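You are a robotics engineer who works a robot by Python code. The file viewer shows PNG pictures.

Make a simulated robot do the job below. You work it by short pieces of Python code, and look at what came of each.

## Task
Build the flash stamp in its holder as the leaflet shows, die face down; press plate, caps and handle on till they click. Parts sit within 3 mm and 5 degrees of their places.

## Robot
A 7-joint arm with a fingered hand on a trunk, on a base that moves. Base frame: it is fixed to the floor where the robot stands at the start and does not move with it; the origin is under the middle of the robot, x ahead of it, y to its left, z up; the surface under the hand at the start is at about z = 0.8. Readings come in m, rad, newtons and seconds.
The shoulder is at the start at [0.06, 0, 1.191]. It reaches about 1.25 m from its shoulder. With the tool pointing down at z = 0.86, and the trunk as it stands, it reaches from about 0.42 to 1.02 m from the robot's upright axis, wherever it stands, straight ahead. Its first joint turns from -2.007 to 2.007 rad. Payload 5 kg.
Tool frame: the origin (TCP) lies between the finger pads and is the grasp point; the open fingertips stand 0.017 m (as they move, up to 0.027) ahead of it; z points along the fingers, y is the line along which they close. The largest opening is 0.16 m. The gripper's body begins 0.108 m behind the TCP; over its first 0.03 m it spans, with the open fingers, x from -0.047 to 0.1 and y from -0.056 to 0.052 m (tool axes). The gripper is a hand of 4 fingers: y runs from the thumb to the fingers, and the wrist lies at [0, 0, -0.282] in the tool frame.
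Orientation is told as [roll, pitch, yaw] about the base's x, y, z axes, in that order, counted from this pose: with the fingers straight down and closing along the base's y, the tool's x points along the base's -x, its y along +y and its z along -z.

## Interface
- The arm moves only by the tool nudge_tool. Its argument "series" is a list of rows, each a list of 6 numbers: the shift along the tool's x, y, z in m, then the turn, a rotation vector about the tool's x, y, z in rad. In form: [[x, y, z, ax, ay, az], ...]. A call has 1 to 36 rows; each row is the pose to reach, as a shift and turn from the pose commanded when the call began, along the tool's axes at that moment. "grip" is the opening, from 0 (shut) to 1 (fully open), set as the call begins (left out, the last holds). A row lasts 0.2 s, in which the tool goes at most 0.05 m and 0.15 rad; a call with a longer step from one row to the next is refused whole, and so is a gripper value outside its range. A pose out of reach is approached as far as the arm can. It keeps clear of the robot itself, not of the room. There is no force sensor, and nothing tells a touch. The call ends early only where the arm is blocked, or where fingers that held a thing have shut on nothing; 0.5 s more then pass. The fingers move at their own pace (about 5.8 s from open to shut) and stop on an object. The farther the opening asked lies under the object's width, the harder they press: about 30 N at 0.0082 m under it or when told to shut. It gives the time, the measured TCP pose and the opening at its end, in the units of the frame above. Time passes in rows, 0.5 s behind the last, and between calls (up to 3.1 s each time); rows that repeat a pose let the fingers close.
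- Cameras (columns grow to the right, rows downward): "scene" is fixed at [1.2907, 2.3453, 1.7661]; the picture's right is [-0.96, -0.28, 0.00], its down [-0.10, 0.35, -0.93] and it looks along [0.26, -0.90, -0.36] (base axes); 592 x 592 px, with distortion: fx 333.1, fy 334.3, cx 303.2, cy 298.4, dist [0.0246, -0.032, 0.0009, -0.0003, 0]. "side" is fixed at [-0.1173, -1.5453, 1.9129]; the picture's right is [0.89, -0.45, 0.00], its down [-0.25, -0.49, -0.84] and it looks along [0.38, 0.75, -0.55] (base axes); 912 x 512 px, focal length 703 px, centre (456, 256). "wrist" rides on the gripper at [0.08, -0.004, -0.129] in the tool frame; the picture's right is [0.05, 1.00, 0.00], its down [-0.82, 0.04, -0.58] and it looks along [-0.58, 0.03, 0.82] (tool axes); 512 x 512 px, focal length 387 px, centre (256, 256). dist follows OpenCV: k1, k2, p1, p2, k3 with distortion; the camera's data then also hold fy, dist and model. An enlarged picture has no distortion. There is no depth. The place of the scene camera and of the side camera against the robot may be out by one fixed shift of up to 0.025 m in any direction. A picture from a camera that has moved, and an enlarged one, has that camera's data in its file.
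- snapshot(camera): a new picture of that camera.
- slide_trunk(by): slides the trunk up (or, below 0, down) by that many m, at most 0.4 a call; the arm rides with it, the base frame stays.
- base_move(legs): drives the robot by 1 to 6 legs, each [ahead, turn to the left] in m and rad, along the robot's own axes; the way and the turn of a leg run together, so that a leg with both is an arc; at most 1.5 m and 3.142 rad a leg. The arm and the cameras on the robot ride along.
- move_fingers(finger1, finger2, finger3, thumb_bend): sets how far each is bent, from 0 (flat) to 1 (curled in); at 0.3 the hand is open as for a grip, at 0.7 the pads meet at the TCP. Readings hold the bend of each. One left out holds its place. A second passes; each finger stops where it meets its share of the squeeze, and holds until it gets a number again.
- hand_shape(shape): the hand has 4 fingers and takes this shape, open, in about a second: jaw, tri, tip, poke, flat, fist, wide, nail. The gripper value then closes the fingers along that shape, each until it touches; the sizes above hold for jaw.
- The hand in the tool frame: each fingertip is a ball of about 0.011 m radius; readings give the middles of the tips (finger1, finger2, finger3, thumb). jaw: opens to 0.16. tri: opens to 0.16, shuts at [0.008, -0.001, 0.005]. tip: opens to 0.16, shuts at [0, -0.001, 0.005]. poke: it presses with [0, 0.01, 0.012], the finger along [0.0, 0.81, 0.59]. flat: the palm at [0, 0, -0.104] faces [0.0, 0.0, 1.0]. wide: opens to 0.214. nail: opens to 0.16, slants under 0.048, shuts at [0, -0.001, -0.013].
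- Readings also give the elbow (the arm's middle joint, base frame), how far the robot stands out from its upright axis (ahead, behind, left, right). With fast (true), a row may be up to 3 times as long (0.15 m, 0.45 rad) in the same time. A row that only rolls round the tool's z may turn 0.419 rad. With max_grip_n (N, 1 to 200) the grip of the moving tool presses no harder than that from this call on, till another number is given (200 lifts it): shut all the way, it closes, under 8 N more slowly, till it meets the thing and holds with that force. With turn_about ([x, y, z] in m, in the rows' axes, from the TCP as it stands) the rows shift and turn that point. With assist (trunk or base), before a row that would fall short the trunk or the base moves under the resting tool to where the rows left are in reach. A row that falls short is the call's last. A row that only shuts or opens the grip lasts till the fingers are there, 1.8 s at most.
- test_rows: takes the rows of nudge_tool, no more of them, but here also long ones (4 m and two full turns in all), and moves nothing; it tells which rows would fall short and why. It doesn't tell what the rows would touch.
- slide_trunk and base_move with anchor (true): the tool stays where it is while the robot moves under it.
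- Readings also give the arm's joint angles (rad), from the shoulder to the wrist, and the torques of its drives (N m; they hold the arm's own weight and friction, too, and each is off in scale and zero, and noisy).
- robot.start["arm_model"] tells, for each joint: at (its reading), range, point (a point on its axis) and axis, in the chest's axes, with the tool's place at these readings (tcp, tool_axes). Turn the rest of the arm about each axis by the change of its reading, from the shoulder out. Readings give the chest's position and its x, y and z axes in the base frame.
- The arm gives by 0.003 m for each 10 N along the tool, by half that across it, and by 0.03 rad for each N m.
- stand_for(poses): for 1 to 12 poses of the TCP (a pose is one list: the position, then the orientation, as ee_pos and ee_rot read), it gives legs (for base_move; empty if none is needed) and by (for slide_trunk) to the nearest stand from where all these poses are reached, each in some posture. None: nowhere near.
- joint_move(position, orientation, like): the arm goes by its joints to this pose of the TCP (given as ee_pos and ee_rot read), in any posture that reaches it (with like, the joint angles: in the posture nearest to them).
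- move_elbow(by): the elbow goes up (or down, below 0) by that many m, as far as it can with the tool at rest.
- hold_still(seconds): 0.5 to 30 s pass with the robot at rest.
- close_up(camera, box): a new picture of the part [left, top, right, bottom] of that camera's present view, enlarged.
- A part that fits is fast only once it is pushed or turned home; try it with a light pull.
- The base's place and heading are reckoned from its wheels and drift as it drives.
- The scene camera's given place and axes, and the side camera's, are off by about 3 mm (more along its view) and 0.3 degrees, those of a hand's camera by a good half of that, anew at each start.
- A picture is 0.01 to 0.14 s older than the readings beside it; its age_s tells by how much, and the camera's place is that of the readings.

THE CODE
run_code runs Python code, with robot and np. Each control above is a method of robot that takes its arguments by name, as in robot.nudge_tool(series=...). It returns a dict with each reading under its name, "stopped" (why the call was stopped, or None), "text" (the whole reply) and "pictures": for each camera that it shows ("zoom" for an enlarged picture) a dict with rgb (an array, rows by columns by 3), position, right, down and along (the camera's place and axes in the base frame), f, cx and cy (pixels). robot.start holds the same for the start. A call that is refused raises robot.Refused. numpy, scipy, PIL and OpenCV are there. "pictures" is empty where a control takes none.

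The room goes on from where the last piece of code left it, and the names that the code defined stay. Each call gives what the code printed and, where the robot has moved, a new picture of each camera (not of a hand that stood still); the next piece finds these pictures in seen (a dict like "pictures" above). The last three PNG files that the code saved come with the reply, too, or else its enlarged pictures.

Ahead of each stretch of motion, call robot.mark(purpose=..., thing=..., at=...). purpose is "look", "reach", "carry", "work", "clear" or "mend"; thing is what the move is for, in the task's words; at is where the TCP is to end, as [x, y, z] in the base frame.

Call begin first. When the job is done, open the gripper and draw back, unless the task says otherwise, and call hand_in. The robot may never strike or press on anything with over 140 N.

Request:
begin()

```text
The code runs in /workdir/runs/start0.
clock: 0.0
ee_pos: [0.3761, -0.5162, 1.0748]
ee_rot: [-0.001, 0.0, 0.001]
opening: 0.16
shape: jaw
bend: [0.3, 0.3, 0.3, 0.3]
fingertips: [[0.0294, 0.0897, 0.007], [0.0, 0.09, 0.0068], [-0.0307, 0.0897, 0.0068], [-0.0005, -0.092, 0.004]]
joint angles: [1.473, 0.457, 0.567, 1.908, -0.319, 0.866, -2.313]
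joint torques: [-0.84, -31.02, 5.92, -10.94, 0.12, 0.4, -0.06]
elbow: [0.1082, -0.2487, 1.6253]
trunk travel left (down, up): [-0.546, 0.444]
robot x, y, heading: [0.0009, -0.0021, 0.002]
stands out: [0.445, 0.31, 0.35, 0.624]
chest position: [-0.0003, -0.0003, 1.1919]
chest axes: [[1.0, 0.0, 0.0], [0.0, 1.0, 0.0002], [0.0, -0.0002, 1.0]]
at 0 s; pictures: scene, wrist, side
```

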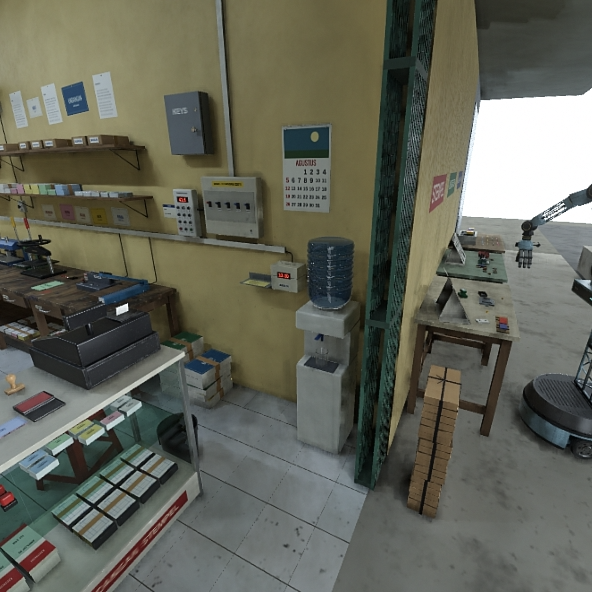

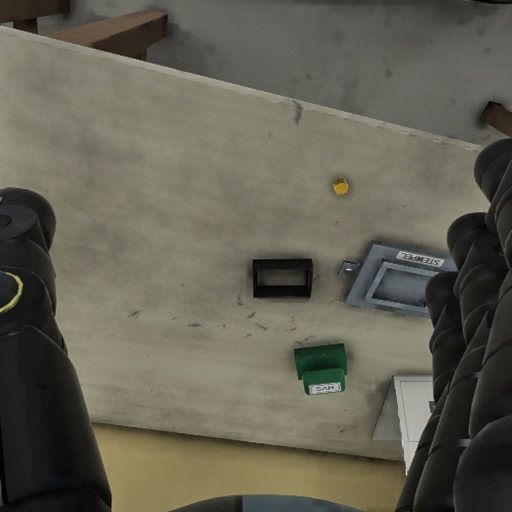

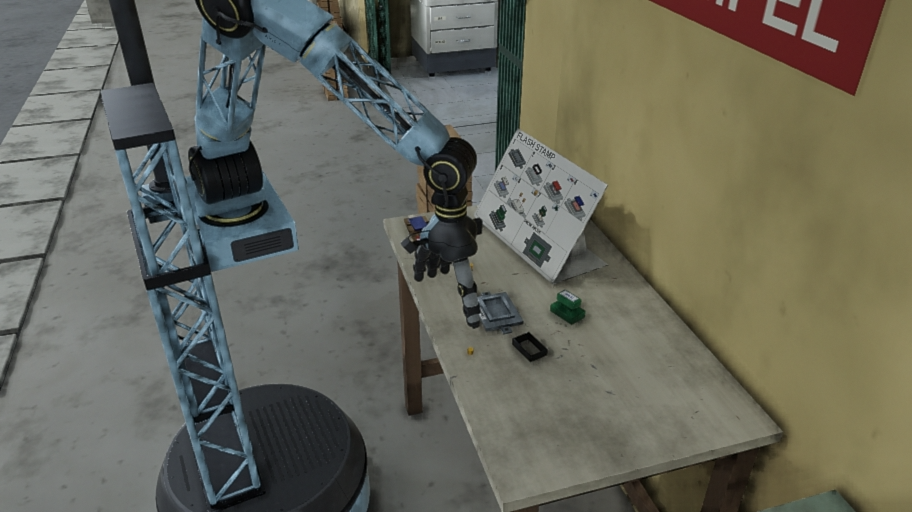

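```python
from PIL import Image
print(robot.start.keys())
print(robot.start['arm_model'])
def save(p,name):
    Image.fromarray(p['rgb']).save(name)
r=robot.close_up(camera='side',box=[465,120,625,290]); p=r['pictures']['zoom']; print({k:v for k,v in p.items() if k!='rgb'},p['rgb'].shape); save(p,'a.png')
r=robot.close_up(camera='side',box=[380,195,500,295]); p=r['pictures']['zoom']; save(p,'b.png')
r=robot.close_up(camera='side',box=[450,270,600,380]); p=r['pictures']['zoom']; save(p,'c.png')
```

```text
dict_keys(['stopped', 'text', 'clock', 'ee_pos', 'ee_rot', 'opening', 'shape', 'bend', 'fingertips', 'joint angles', 'joint torques', 'elbow', 'trunk travel left (down, up)', 'robot x, y, heading', 'stands out', 'chest position', 'chest axes', 'pictures', 'arm_model'])
{'at': [1.47271, 0.45815, 0.56793, 1.90677, -0.31905, 0.86551, -2.31291], 'range': [[-1.95477, 1.95477], [-0.31416, 2.70526], [-2.56563, 2.56563], [0.03491, 2.56563], [-2.86234, 2.86234], [-2.00713, 2.00713], [-3.00197, 3.00197]], 'point': [[0.06, 0.0002, -0.0999], [0.06, 0.0002, 0.0001], [0.0664, -0.0657, 0.1344], [0.1079, -0.2497, 0.4317], [0.2011, -0.3536, 0.3675], [0.3769, -0.5152, 0.1646], [0.3769, -0.5153, 0.0946]], 'axis': [[0.0, -0.0002, -1.0], [0.9952, 0.098, 0.0], [0.0433, -0.44, 0.8969], [0.7916, 0.5628, 0.2379], [0.5611, -0.5155, -0.6476], [0.6758, 0.7371, -0.0012], [-0.0002, -0.0015, -1.0]], 'slides': [False, False, False, False, False, False, False], 'tcp': [0.3769, -0.5156, -0.1171], 'tool_axes': [[-1.0, -0.0001, 0.0002], [-0.0001, 1.0, -0.0015], [-0.0002, -0.0015, -1.0]]}
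{'position': array([-0.1173, -1.5453,  1.9129]), 'right': array([ 0.8917, -0.4527,  0.    ]), 'down': array([-0.2485, -0.4894, -0.8359]), 'along': array([ 0.3784,  0.7454, -0.5488]), 'f': 2118.3, 'cx': 188.0, 'cy': 409.6, 'age_s': 0.095} (512, 912, 3)
at 0 s; pictures: a.png, b.png, c.png
```

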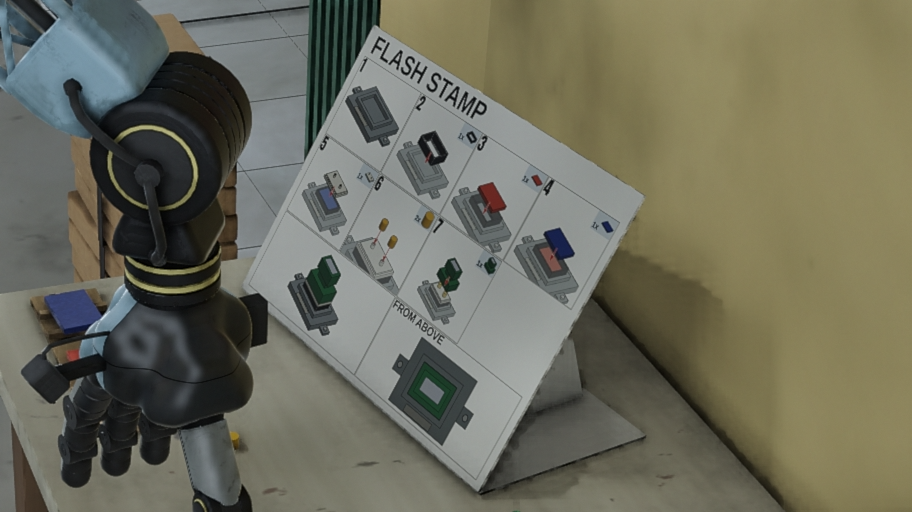

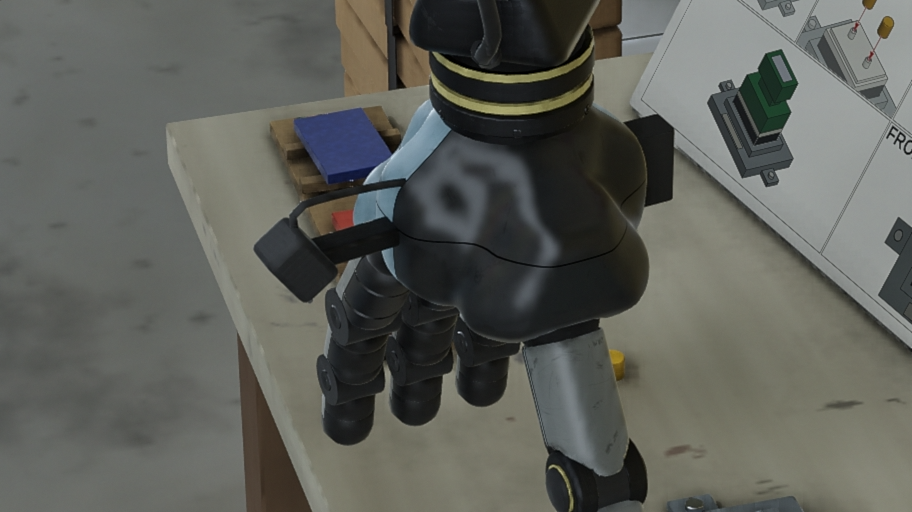

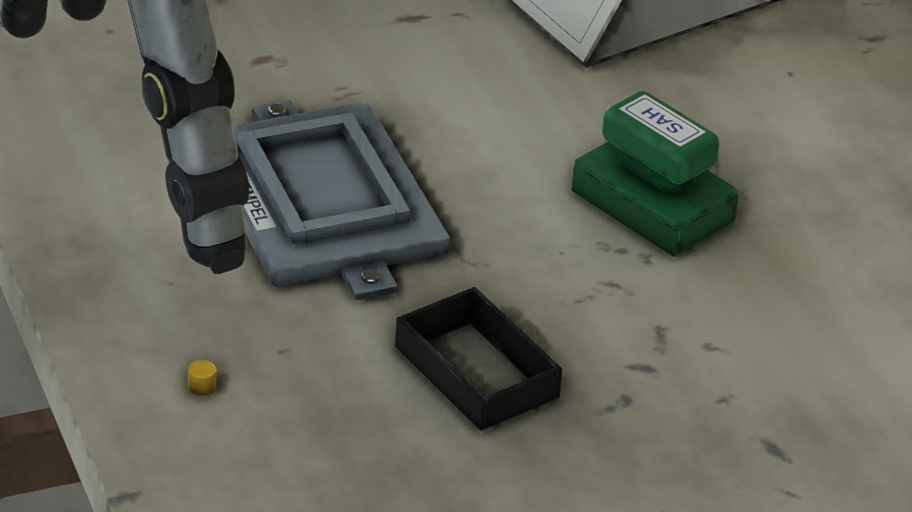

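```python
import cv2
def cu(cam,box,name=None):
    r=robot.close_up(camera=cam,box=box); p=r['pictures']['zoom']
    if name: save(p,name)
    return p
p=cu('side',[490,138,580,189],'a.png')
p=cu('side',[530,170,610,222],'b.png')
p=cu('side',[475,172,565,235],'c.png')
```

```text
at 0 s; pictures: a.png, b.png, c.png
```

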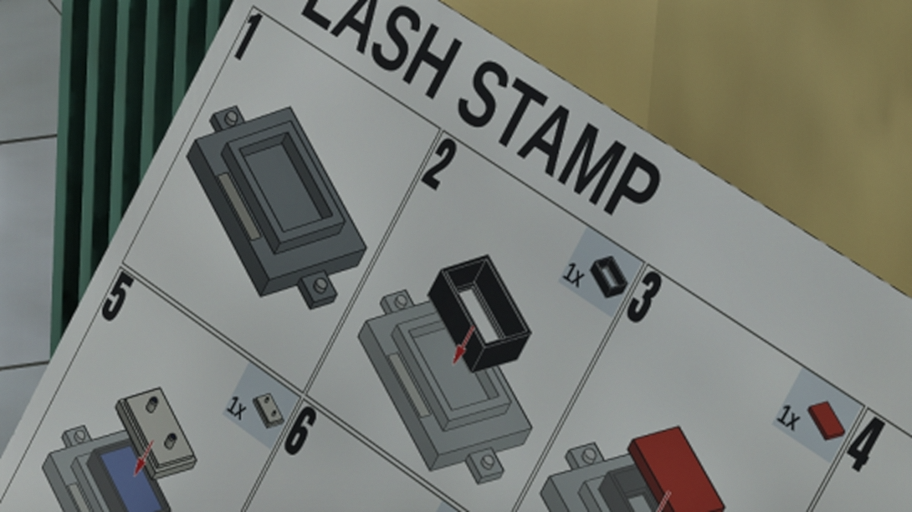

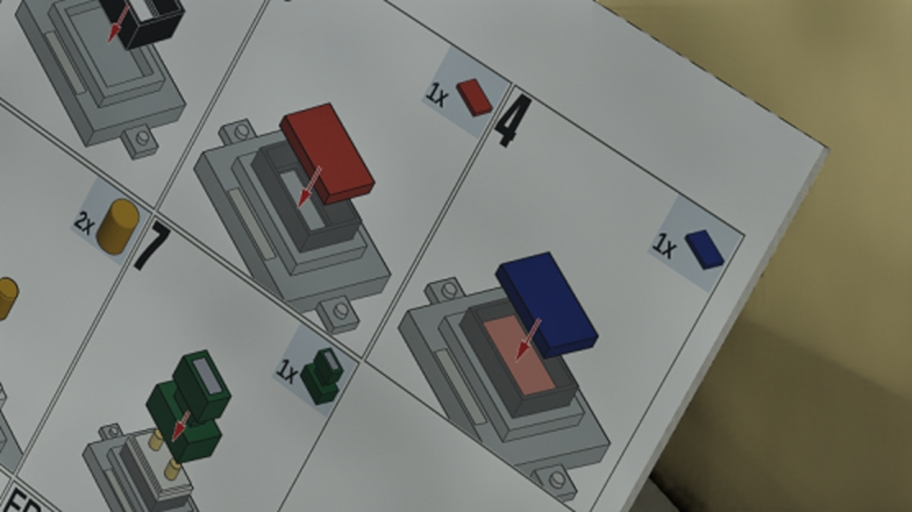

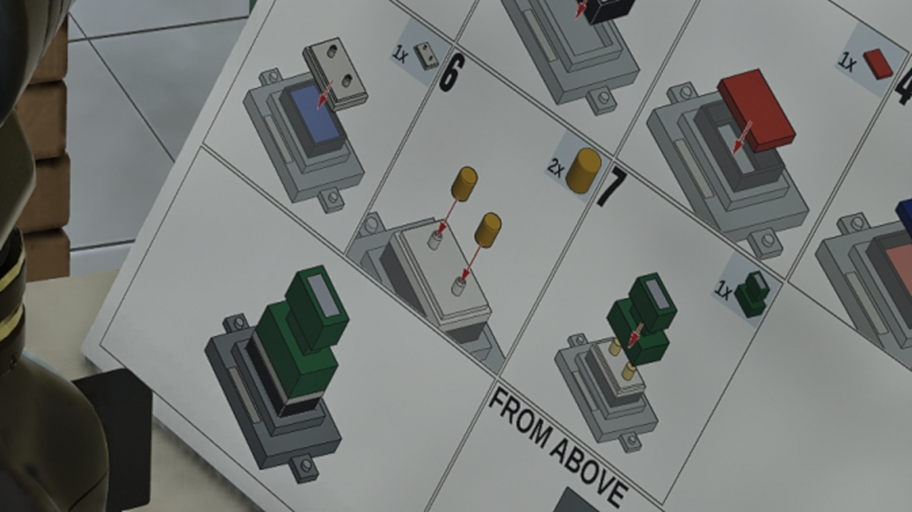

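```python
p=cu('scene',[425,255,525,355],'a.png')
p=cu('scene',[465,285,520,340],'b.png')
p=cu('wrist',[230,160,470,400],'c.png')
```

```text
at 0 s; pictures: a.png, b.png, c.png
```

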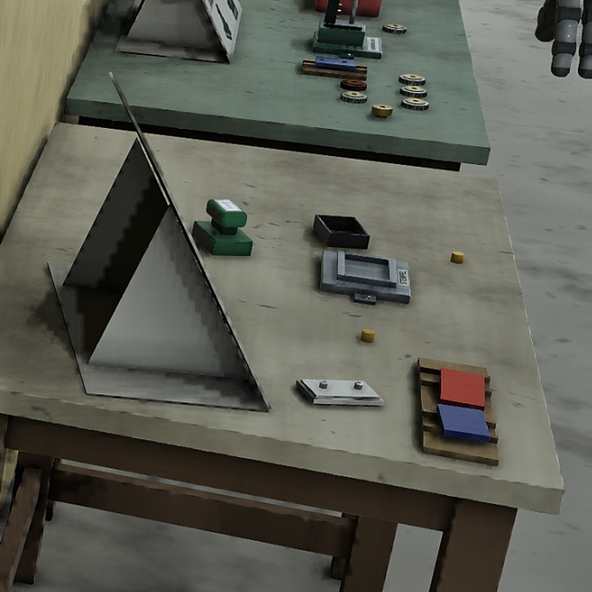

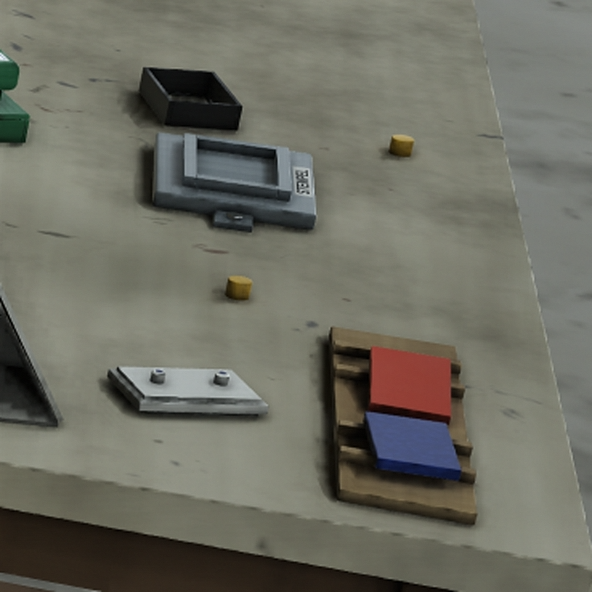

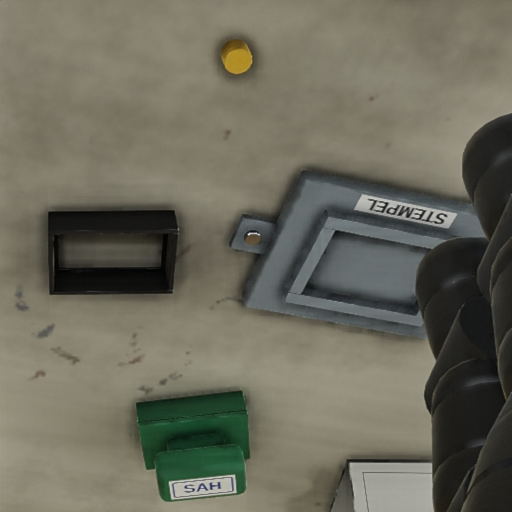

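```python
def ray(p,u,v):
    d=np.array(p['along'])+np.array(p['right'])*(u-p['cx'])/p['f']+np.array(p['down'])*(v-p['cy'])/p.get('fy',p['f'])
    return np.array(p['position'],float),d/np.linalg.norm(d)
def bp(p,u,v,z):
    o,d=ray(p,u,v); return o+d*(z-o[2])/d[2]
def proj(p,X):
    X=np.atleast_2d(X)-p['position']
    z=X@p['along']
    return np.c_[p['cx']+p['f']*(X@p['right'])/z,p['cy']+p['f']*(X@p['down'])/z]
def tri(obs):
    A=np.zeros((3,3));b=np.zeros(3)
    for p,u,v in obs:
        o,d=ray(p,u,v);M=np.eye(3)-np.outer(d,d);A+=M;b+=M@o
    X=np.linalg.solve(A,b)
    return X,[np.linalg.norm(np.cross(X-ray(p,u,v)[0],ray(p,u,v)[1])) for p,u,v in obs]
np.set_printoptions(precision=4,suppress=True)
def meta(p): return {k:v for k,v in p.items() if k!='rgb'}
P={}
P['w0']=robot.start['pictures']['wrist']; print(meta(P['w0']))
def savex(p,name,s=2,gamma=1.0):
    im=p['rgb'] if isinstance(p,dict) else p
    im=(255*(im/255.)**gamma).astype(np.uint8)
    Image.fromarray(cv2.resize(im,None,fx=s,fy=s,interpolation=cv2.INTER_CUBIC)).save(name)
P['w0f']=cu('wrist',[240,236,326,322]); savex(P['w0f'],'a.png',2,0.5); print(meta(P['w0f']))
P['w0h']=cu('wrist',[335,220,455,340]); savex(P['w0h'],'b.png',2)
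P['w0g']=cu('wrist',[278,326,364,412]); savex(P['w0g'],'c.png',2,0.7)
```

```text
{'position': array([ 0.2958, -0.5204,  1.2034]), 'right': array([-0.0503,  0.9988, -0.0018]), 'down': array([0.8158, 0.0422, 0.5768]), 'along': array([ 0.5762,  0.0275, -0.8169]), 'f': 386.9, 'cx': 256.0, 'cy': 256.0, 'age_s': 0.035}
{'position': array([ 0.2958, -0.5204,  1.2034]), 'right': array([-0.0503,  0.9988, -0.0018]), 'down': array([0.8158, 0.0422, 0.5768]), 'along': array([ 0.5762,  0.0275, -0.8169]), 'f': 2303.2, 'cx': 95.3, 'cy': 119.1, 'age_s': 0.035}
at 0 s; pictures: a.png, b.png, c.png
```

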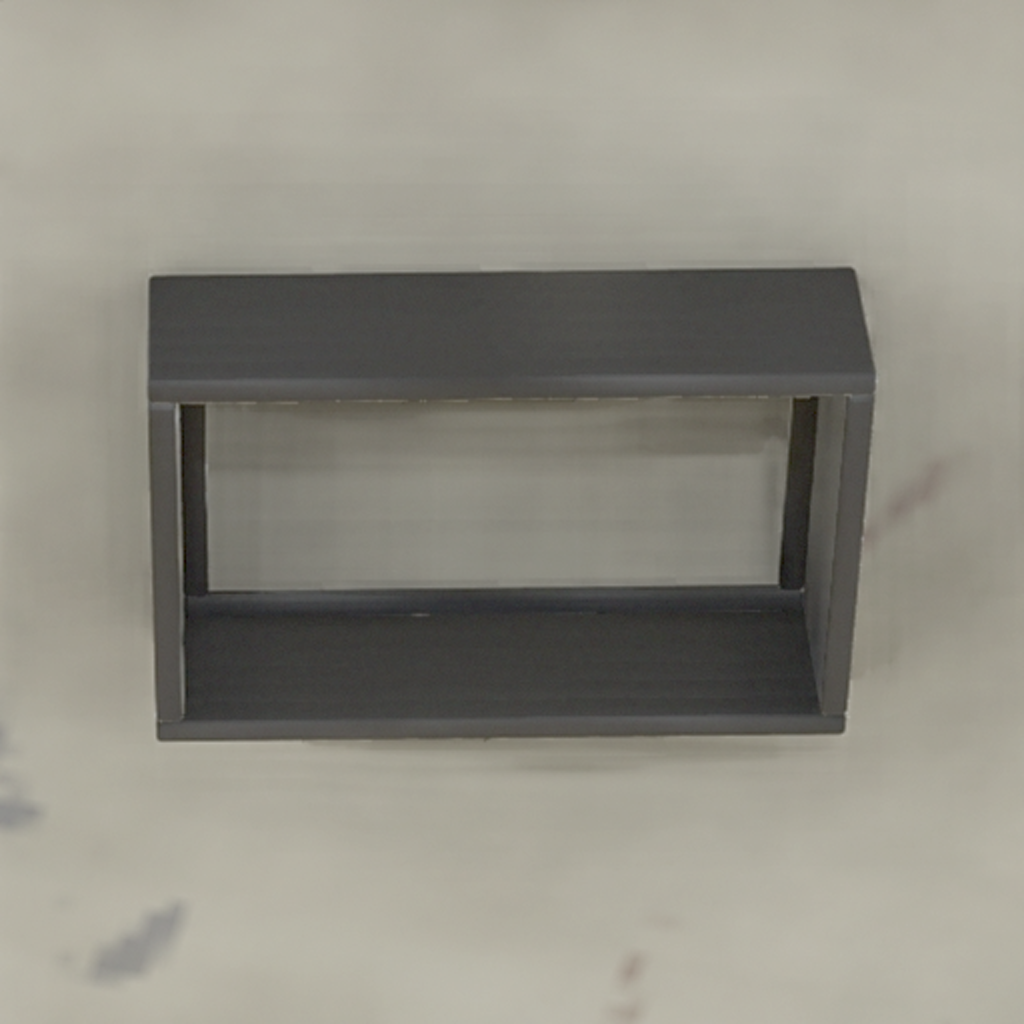

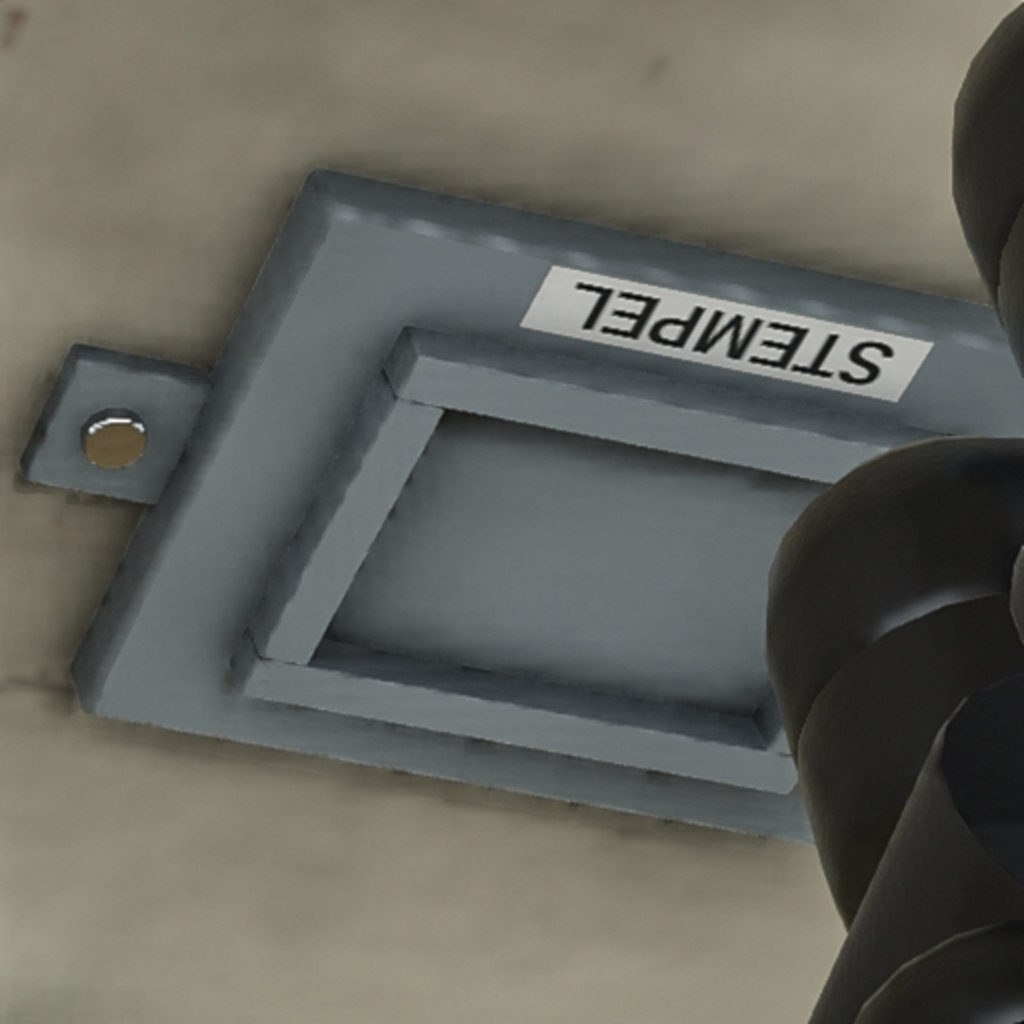

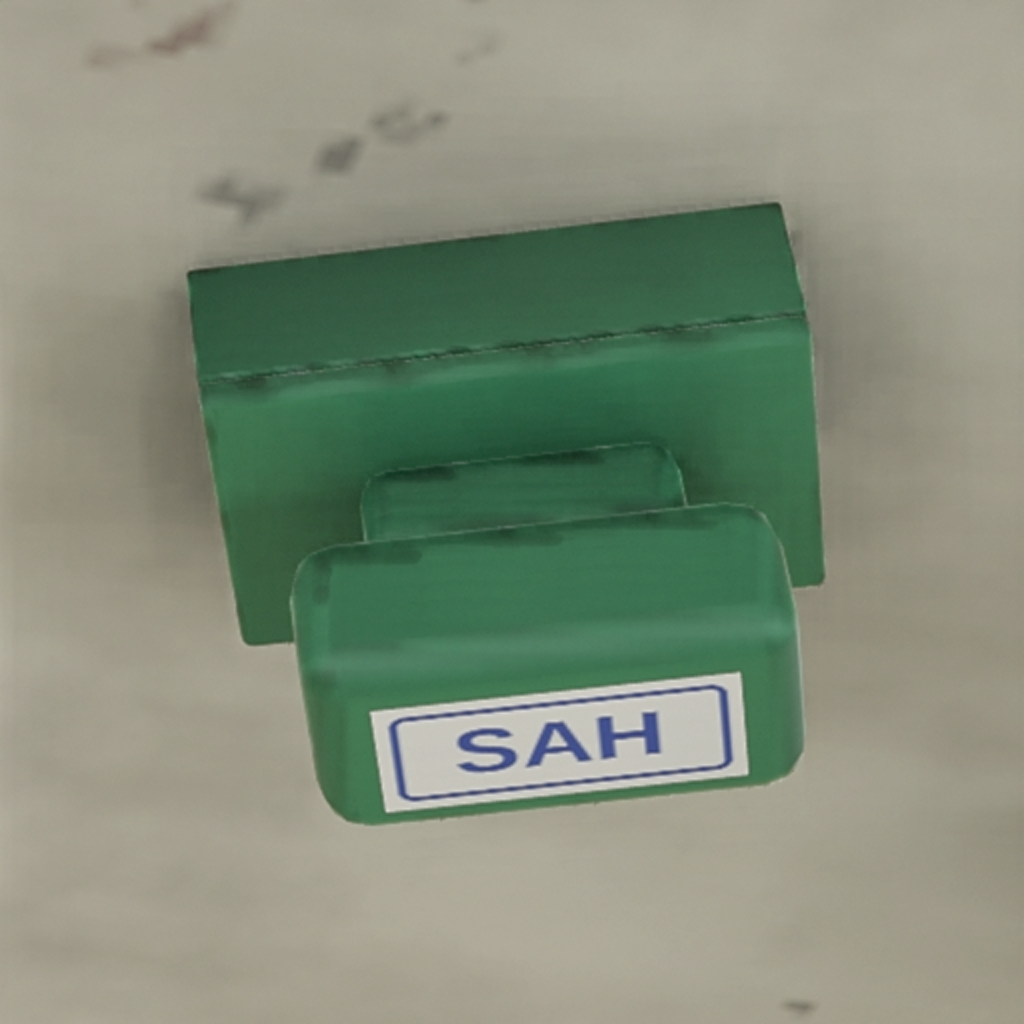

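```python
P['s0f']=cu('side',[490,320,570,365]); savex(P['s0f'],'a.png',1,0.5); print(meta(P['s0f']))
P['s0h']=cu('side',[455,288,545,338]); savex(P['s0h'],'b.png',1)
P['s0g']=cu('side',[530,285,610,330]); savex(P['s0g'],'c.png',1,0.7)
```

```text
{'position': array([-0.1173, -1.5453,  1.9129]), 'right': array([ 0.8917, -0.4527,  0.    ]), 'down': array([-0.2485, -0.4894, -0.8359]), 'along': array([ 0.3784,  0.7454, -0.5488]), 'f': 8002.6, 'cx': -386.0, 'cy': -728.2, 'age_s': 0.095}
at 0 s; pictures: a.png, b.png, c.png
```

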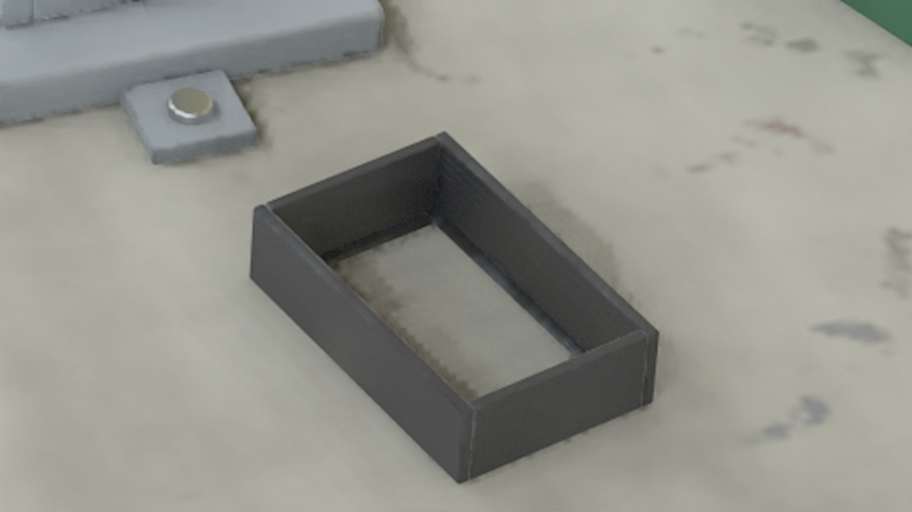

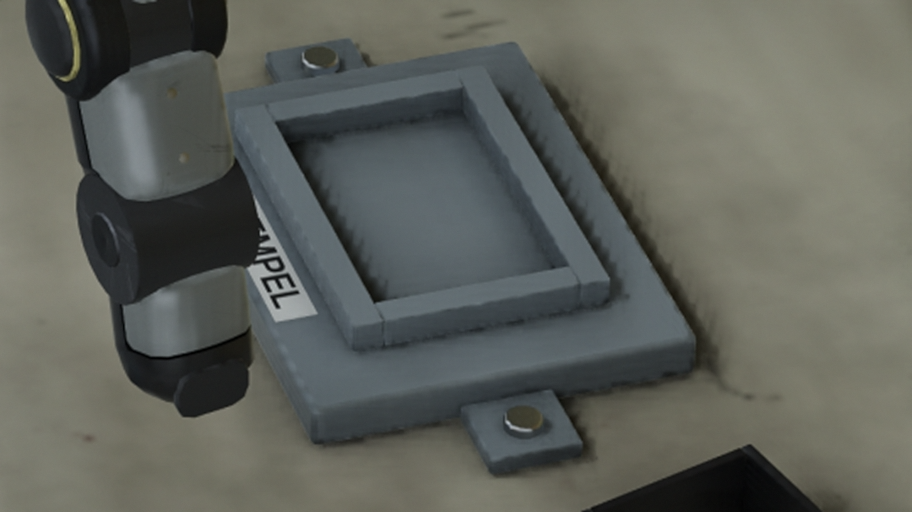

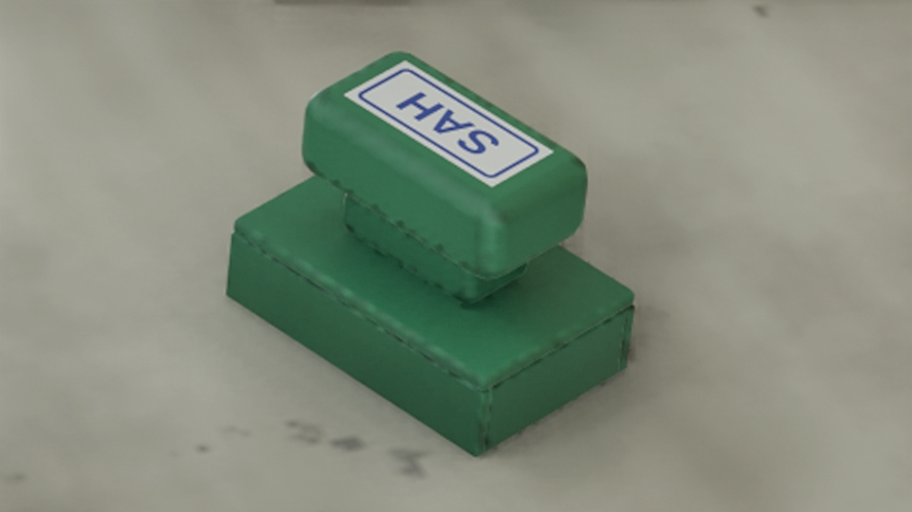

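```python
C=[('f_nl_t',('w0f',149,380),('s0f',464,408)),('f_nr_t',('w0f',875,370),('s0f',255,207)),('f_fl_t',('w0f',157,741),('s0f',659,332)),('f_fr_t',('w0f',845,733),('s0f',445,131)),
('f_nl_b',('w0f',150,277),('s0f',461,483)),('f_nr_b',('w0f',853,267),('s0f',250,277)),
('bolt1',('w0h',114,443),('s0h',523,417)),('p_nl',('w0h',444,408),('s0h',374,303)),('p_fl',('w0h',308,665),('s0h',570,267)),('p_fr',('w0h',767,750),('s0h',463,87)),
('lab1',('w0g',371,712),('s0g',493,187)),('lab2',('w0g',740,672),('s0g',344,95)),('lab3',('w0g',748,774),('s0g',406,61)),('lab4',('w0g',386,812),('s0g',553,152)),
('st1',('w0h',553,266),('s0h',275,322)),('st2',('w0h',520,326),('s0h',318,314))]
for n,a,b in C:
    X,e=tri([(P[a[0]],a[1]/2,a[2]/2),(P[b[0]],b[1],b[2])]); print(n,X,np.round(e,4))
P['s0t']=cu('side',[400,235,520,335]); savex(P['s0t'],'a.png',1.5,0.6)
P['c0t']=cu('scene',[500,220,555,275]); savex(P['c0t'],'b.png',1.5,0.6); print(meta(P['c0t']))
P['s0l']=cu('side',[495,215,585,275]); savex(P['s0l'],'c.png',1,1)
```

```text
f_nl_t [ 0.6004 -0.5101  0.8083] [0.0057 0.0057]
f_nr_t [ 0.598  -0.4308  0.8039] [0.0055 0.0055]
f_fl_t [ 0.6519 -0.5066  0.8068] [0.0045 0.0045]
f_fr_t [ 0.6494 -0.4269  0.8034] [0.0044 0.0044]
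f_nl_b [ 0.601  -0.5102  0.788 ] [0.0055 0.0055]
f_nr_b [ 0.5973 -0.4313  0.7853] [0.0054 0.0054]
bolt1 [ 0.613  -0.3795  0.7905] [0.005 0.005]
p_nl [ 0.5966 -0.3332  0.7996] [0.0049 0.0049]
p_fl [ 0.6496 -0.3418  0.7986] [0.0042 0.0042]
p_fr [ 0.6672 -0.2586  0.7944] [0.0037 0.0037]
lab1 [ 0.7864 -0.4157  0.8434] [0.0025 0.0025]
lab2 [ 0.7779 -0.3701  0.8417] [0.0023 0.0023]
lab3 [ 0.7979 -0.3656  0.8419] [0.0021 0.0021]
lab4 [ 0.8056 -0.4114  0.8439] [0.0023 0.0023]
st1 [ 0.5752 -0.3199  0.7919] [0.0053 0.0053]
st2 [ 0.5868 -0.3217  0.7914] [0.0052 0.0052]
{'position': array([1.2907, 2.3453, 1.7661]), 'right': array([-0.96  , -0.2802,  0.    ]), 'down': array([-0.1012,  0.3466, -0.9325]), 'along': array([ 0.2613, -0.8952, -0.3611]), 'f': 3568.2, 'cx': -2100.2, 'cy': 839.3, 'age_s': 0.084}
at 0 s; pictures: a.png, b.png, c.png
```

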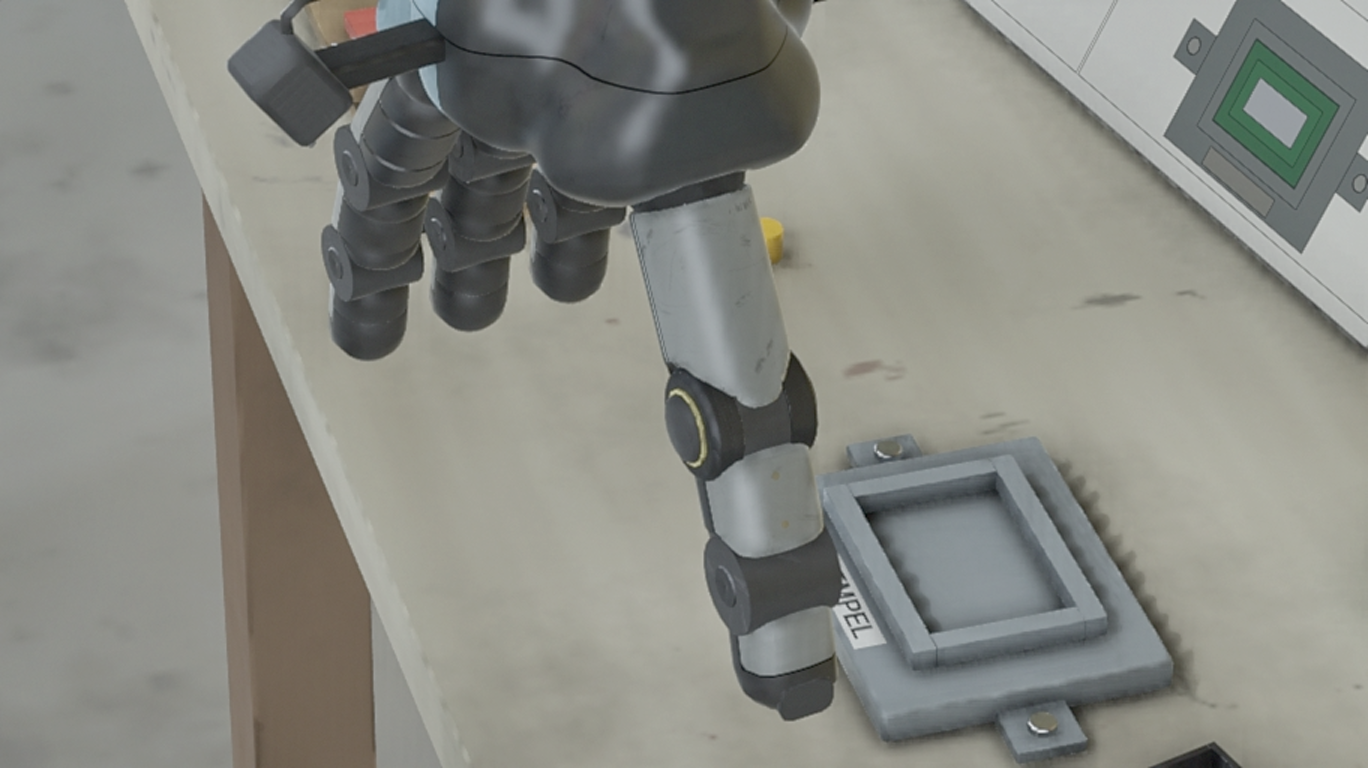

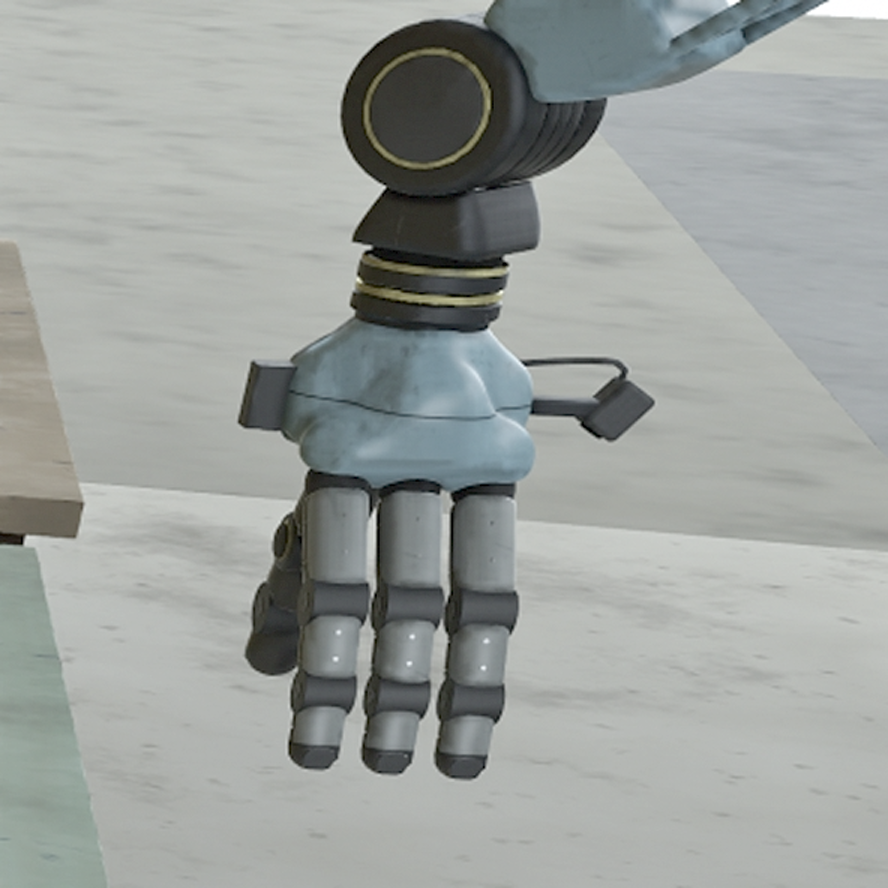

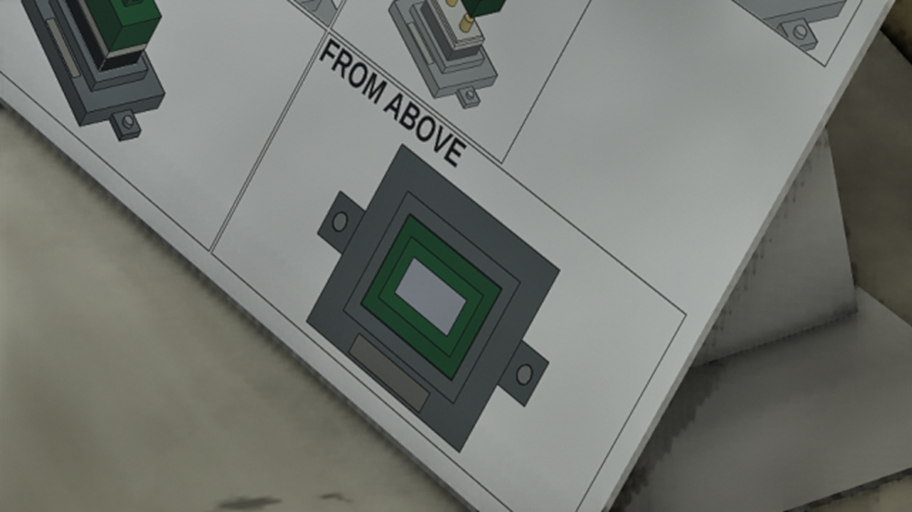

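```python
P['c0a']=cu('scene',[462,280,512,330]); savex(P['c0a'],'a.png',2,0.7); print(meta(P['c0a']))
P['c0b']=cu('scene',[472,303,512,343]); savex(P['c0b'],'b.png',2,0.8); print(meta(P['c0b']))
P['s0r']=cu('side',[385,205,475,255]); savex(P['s0r'],'c.png',1,0.8)
```

```text
{'position': array([1.2907, 2.3453, 1.7661]), 'right': array([-0.96  , -0.2802,  0.    ]), 'down': array([-0.1012,  0.3466, -0.9325]), 'along': array([ 0.2613, -0.8952, -0.3611]), 'f': 3964.0, 'cx': -1883.1, 'cy': 218.6, 'age_s': 0.084}
{'position': array([1.2907, 2.3453, 1.7661]), 'right': array([-0.96  , -0.2802,  0.    ]), 'down': array([-0.1012,  0.3466, -0.9325]), 'along': array([ 0.2613, -0.8952, -0.3611]), 'f': 4817.2, 'cx': -2422.8, 'cy': -55.4, 'age_s': 0.084}
at 0 s; pictures: a.png, b.png, c.png
```

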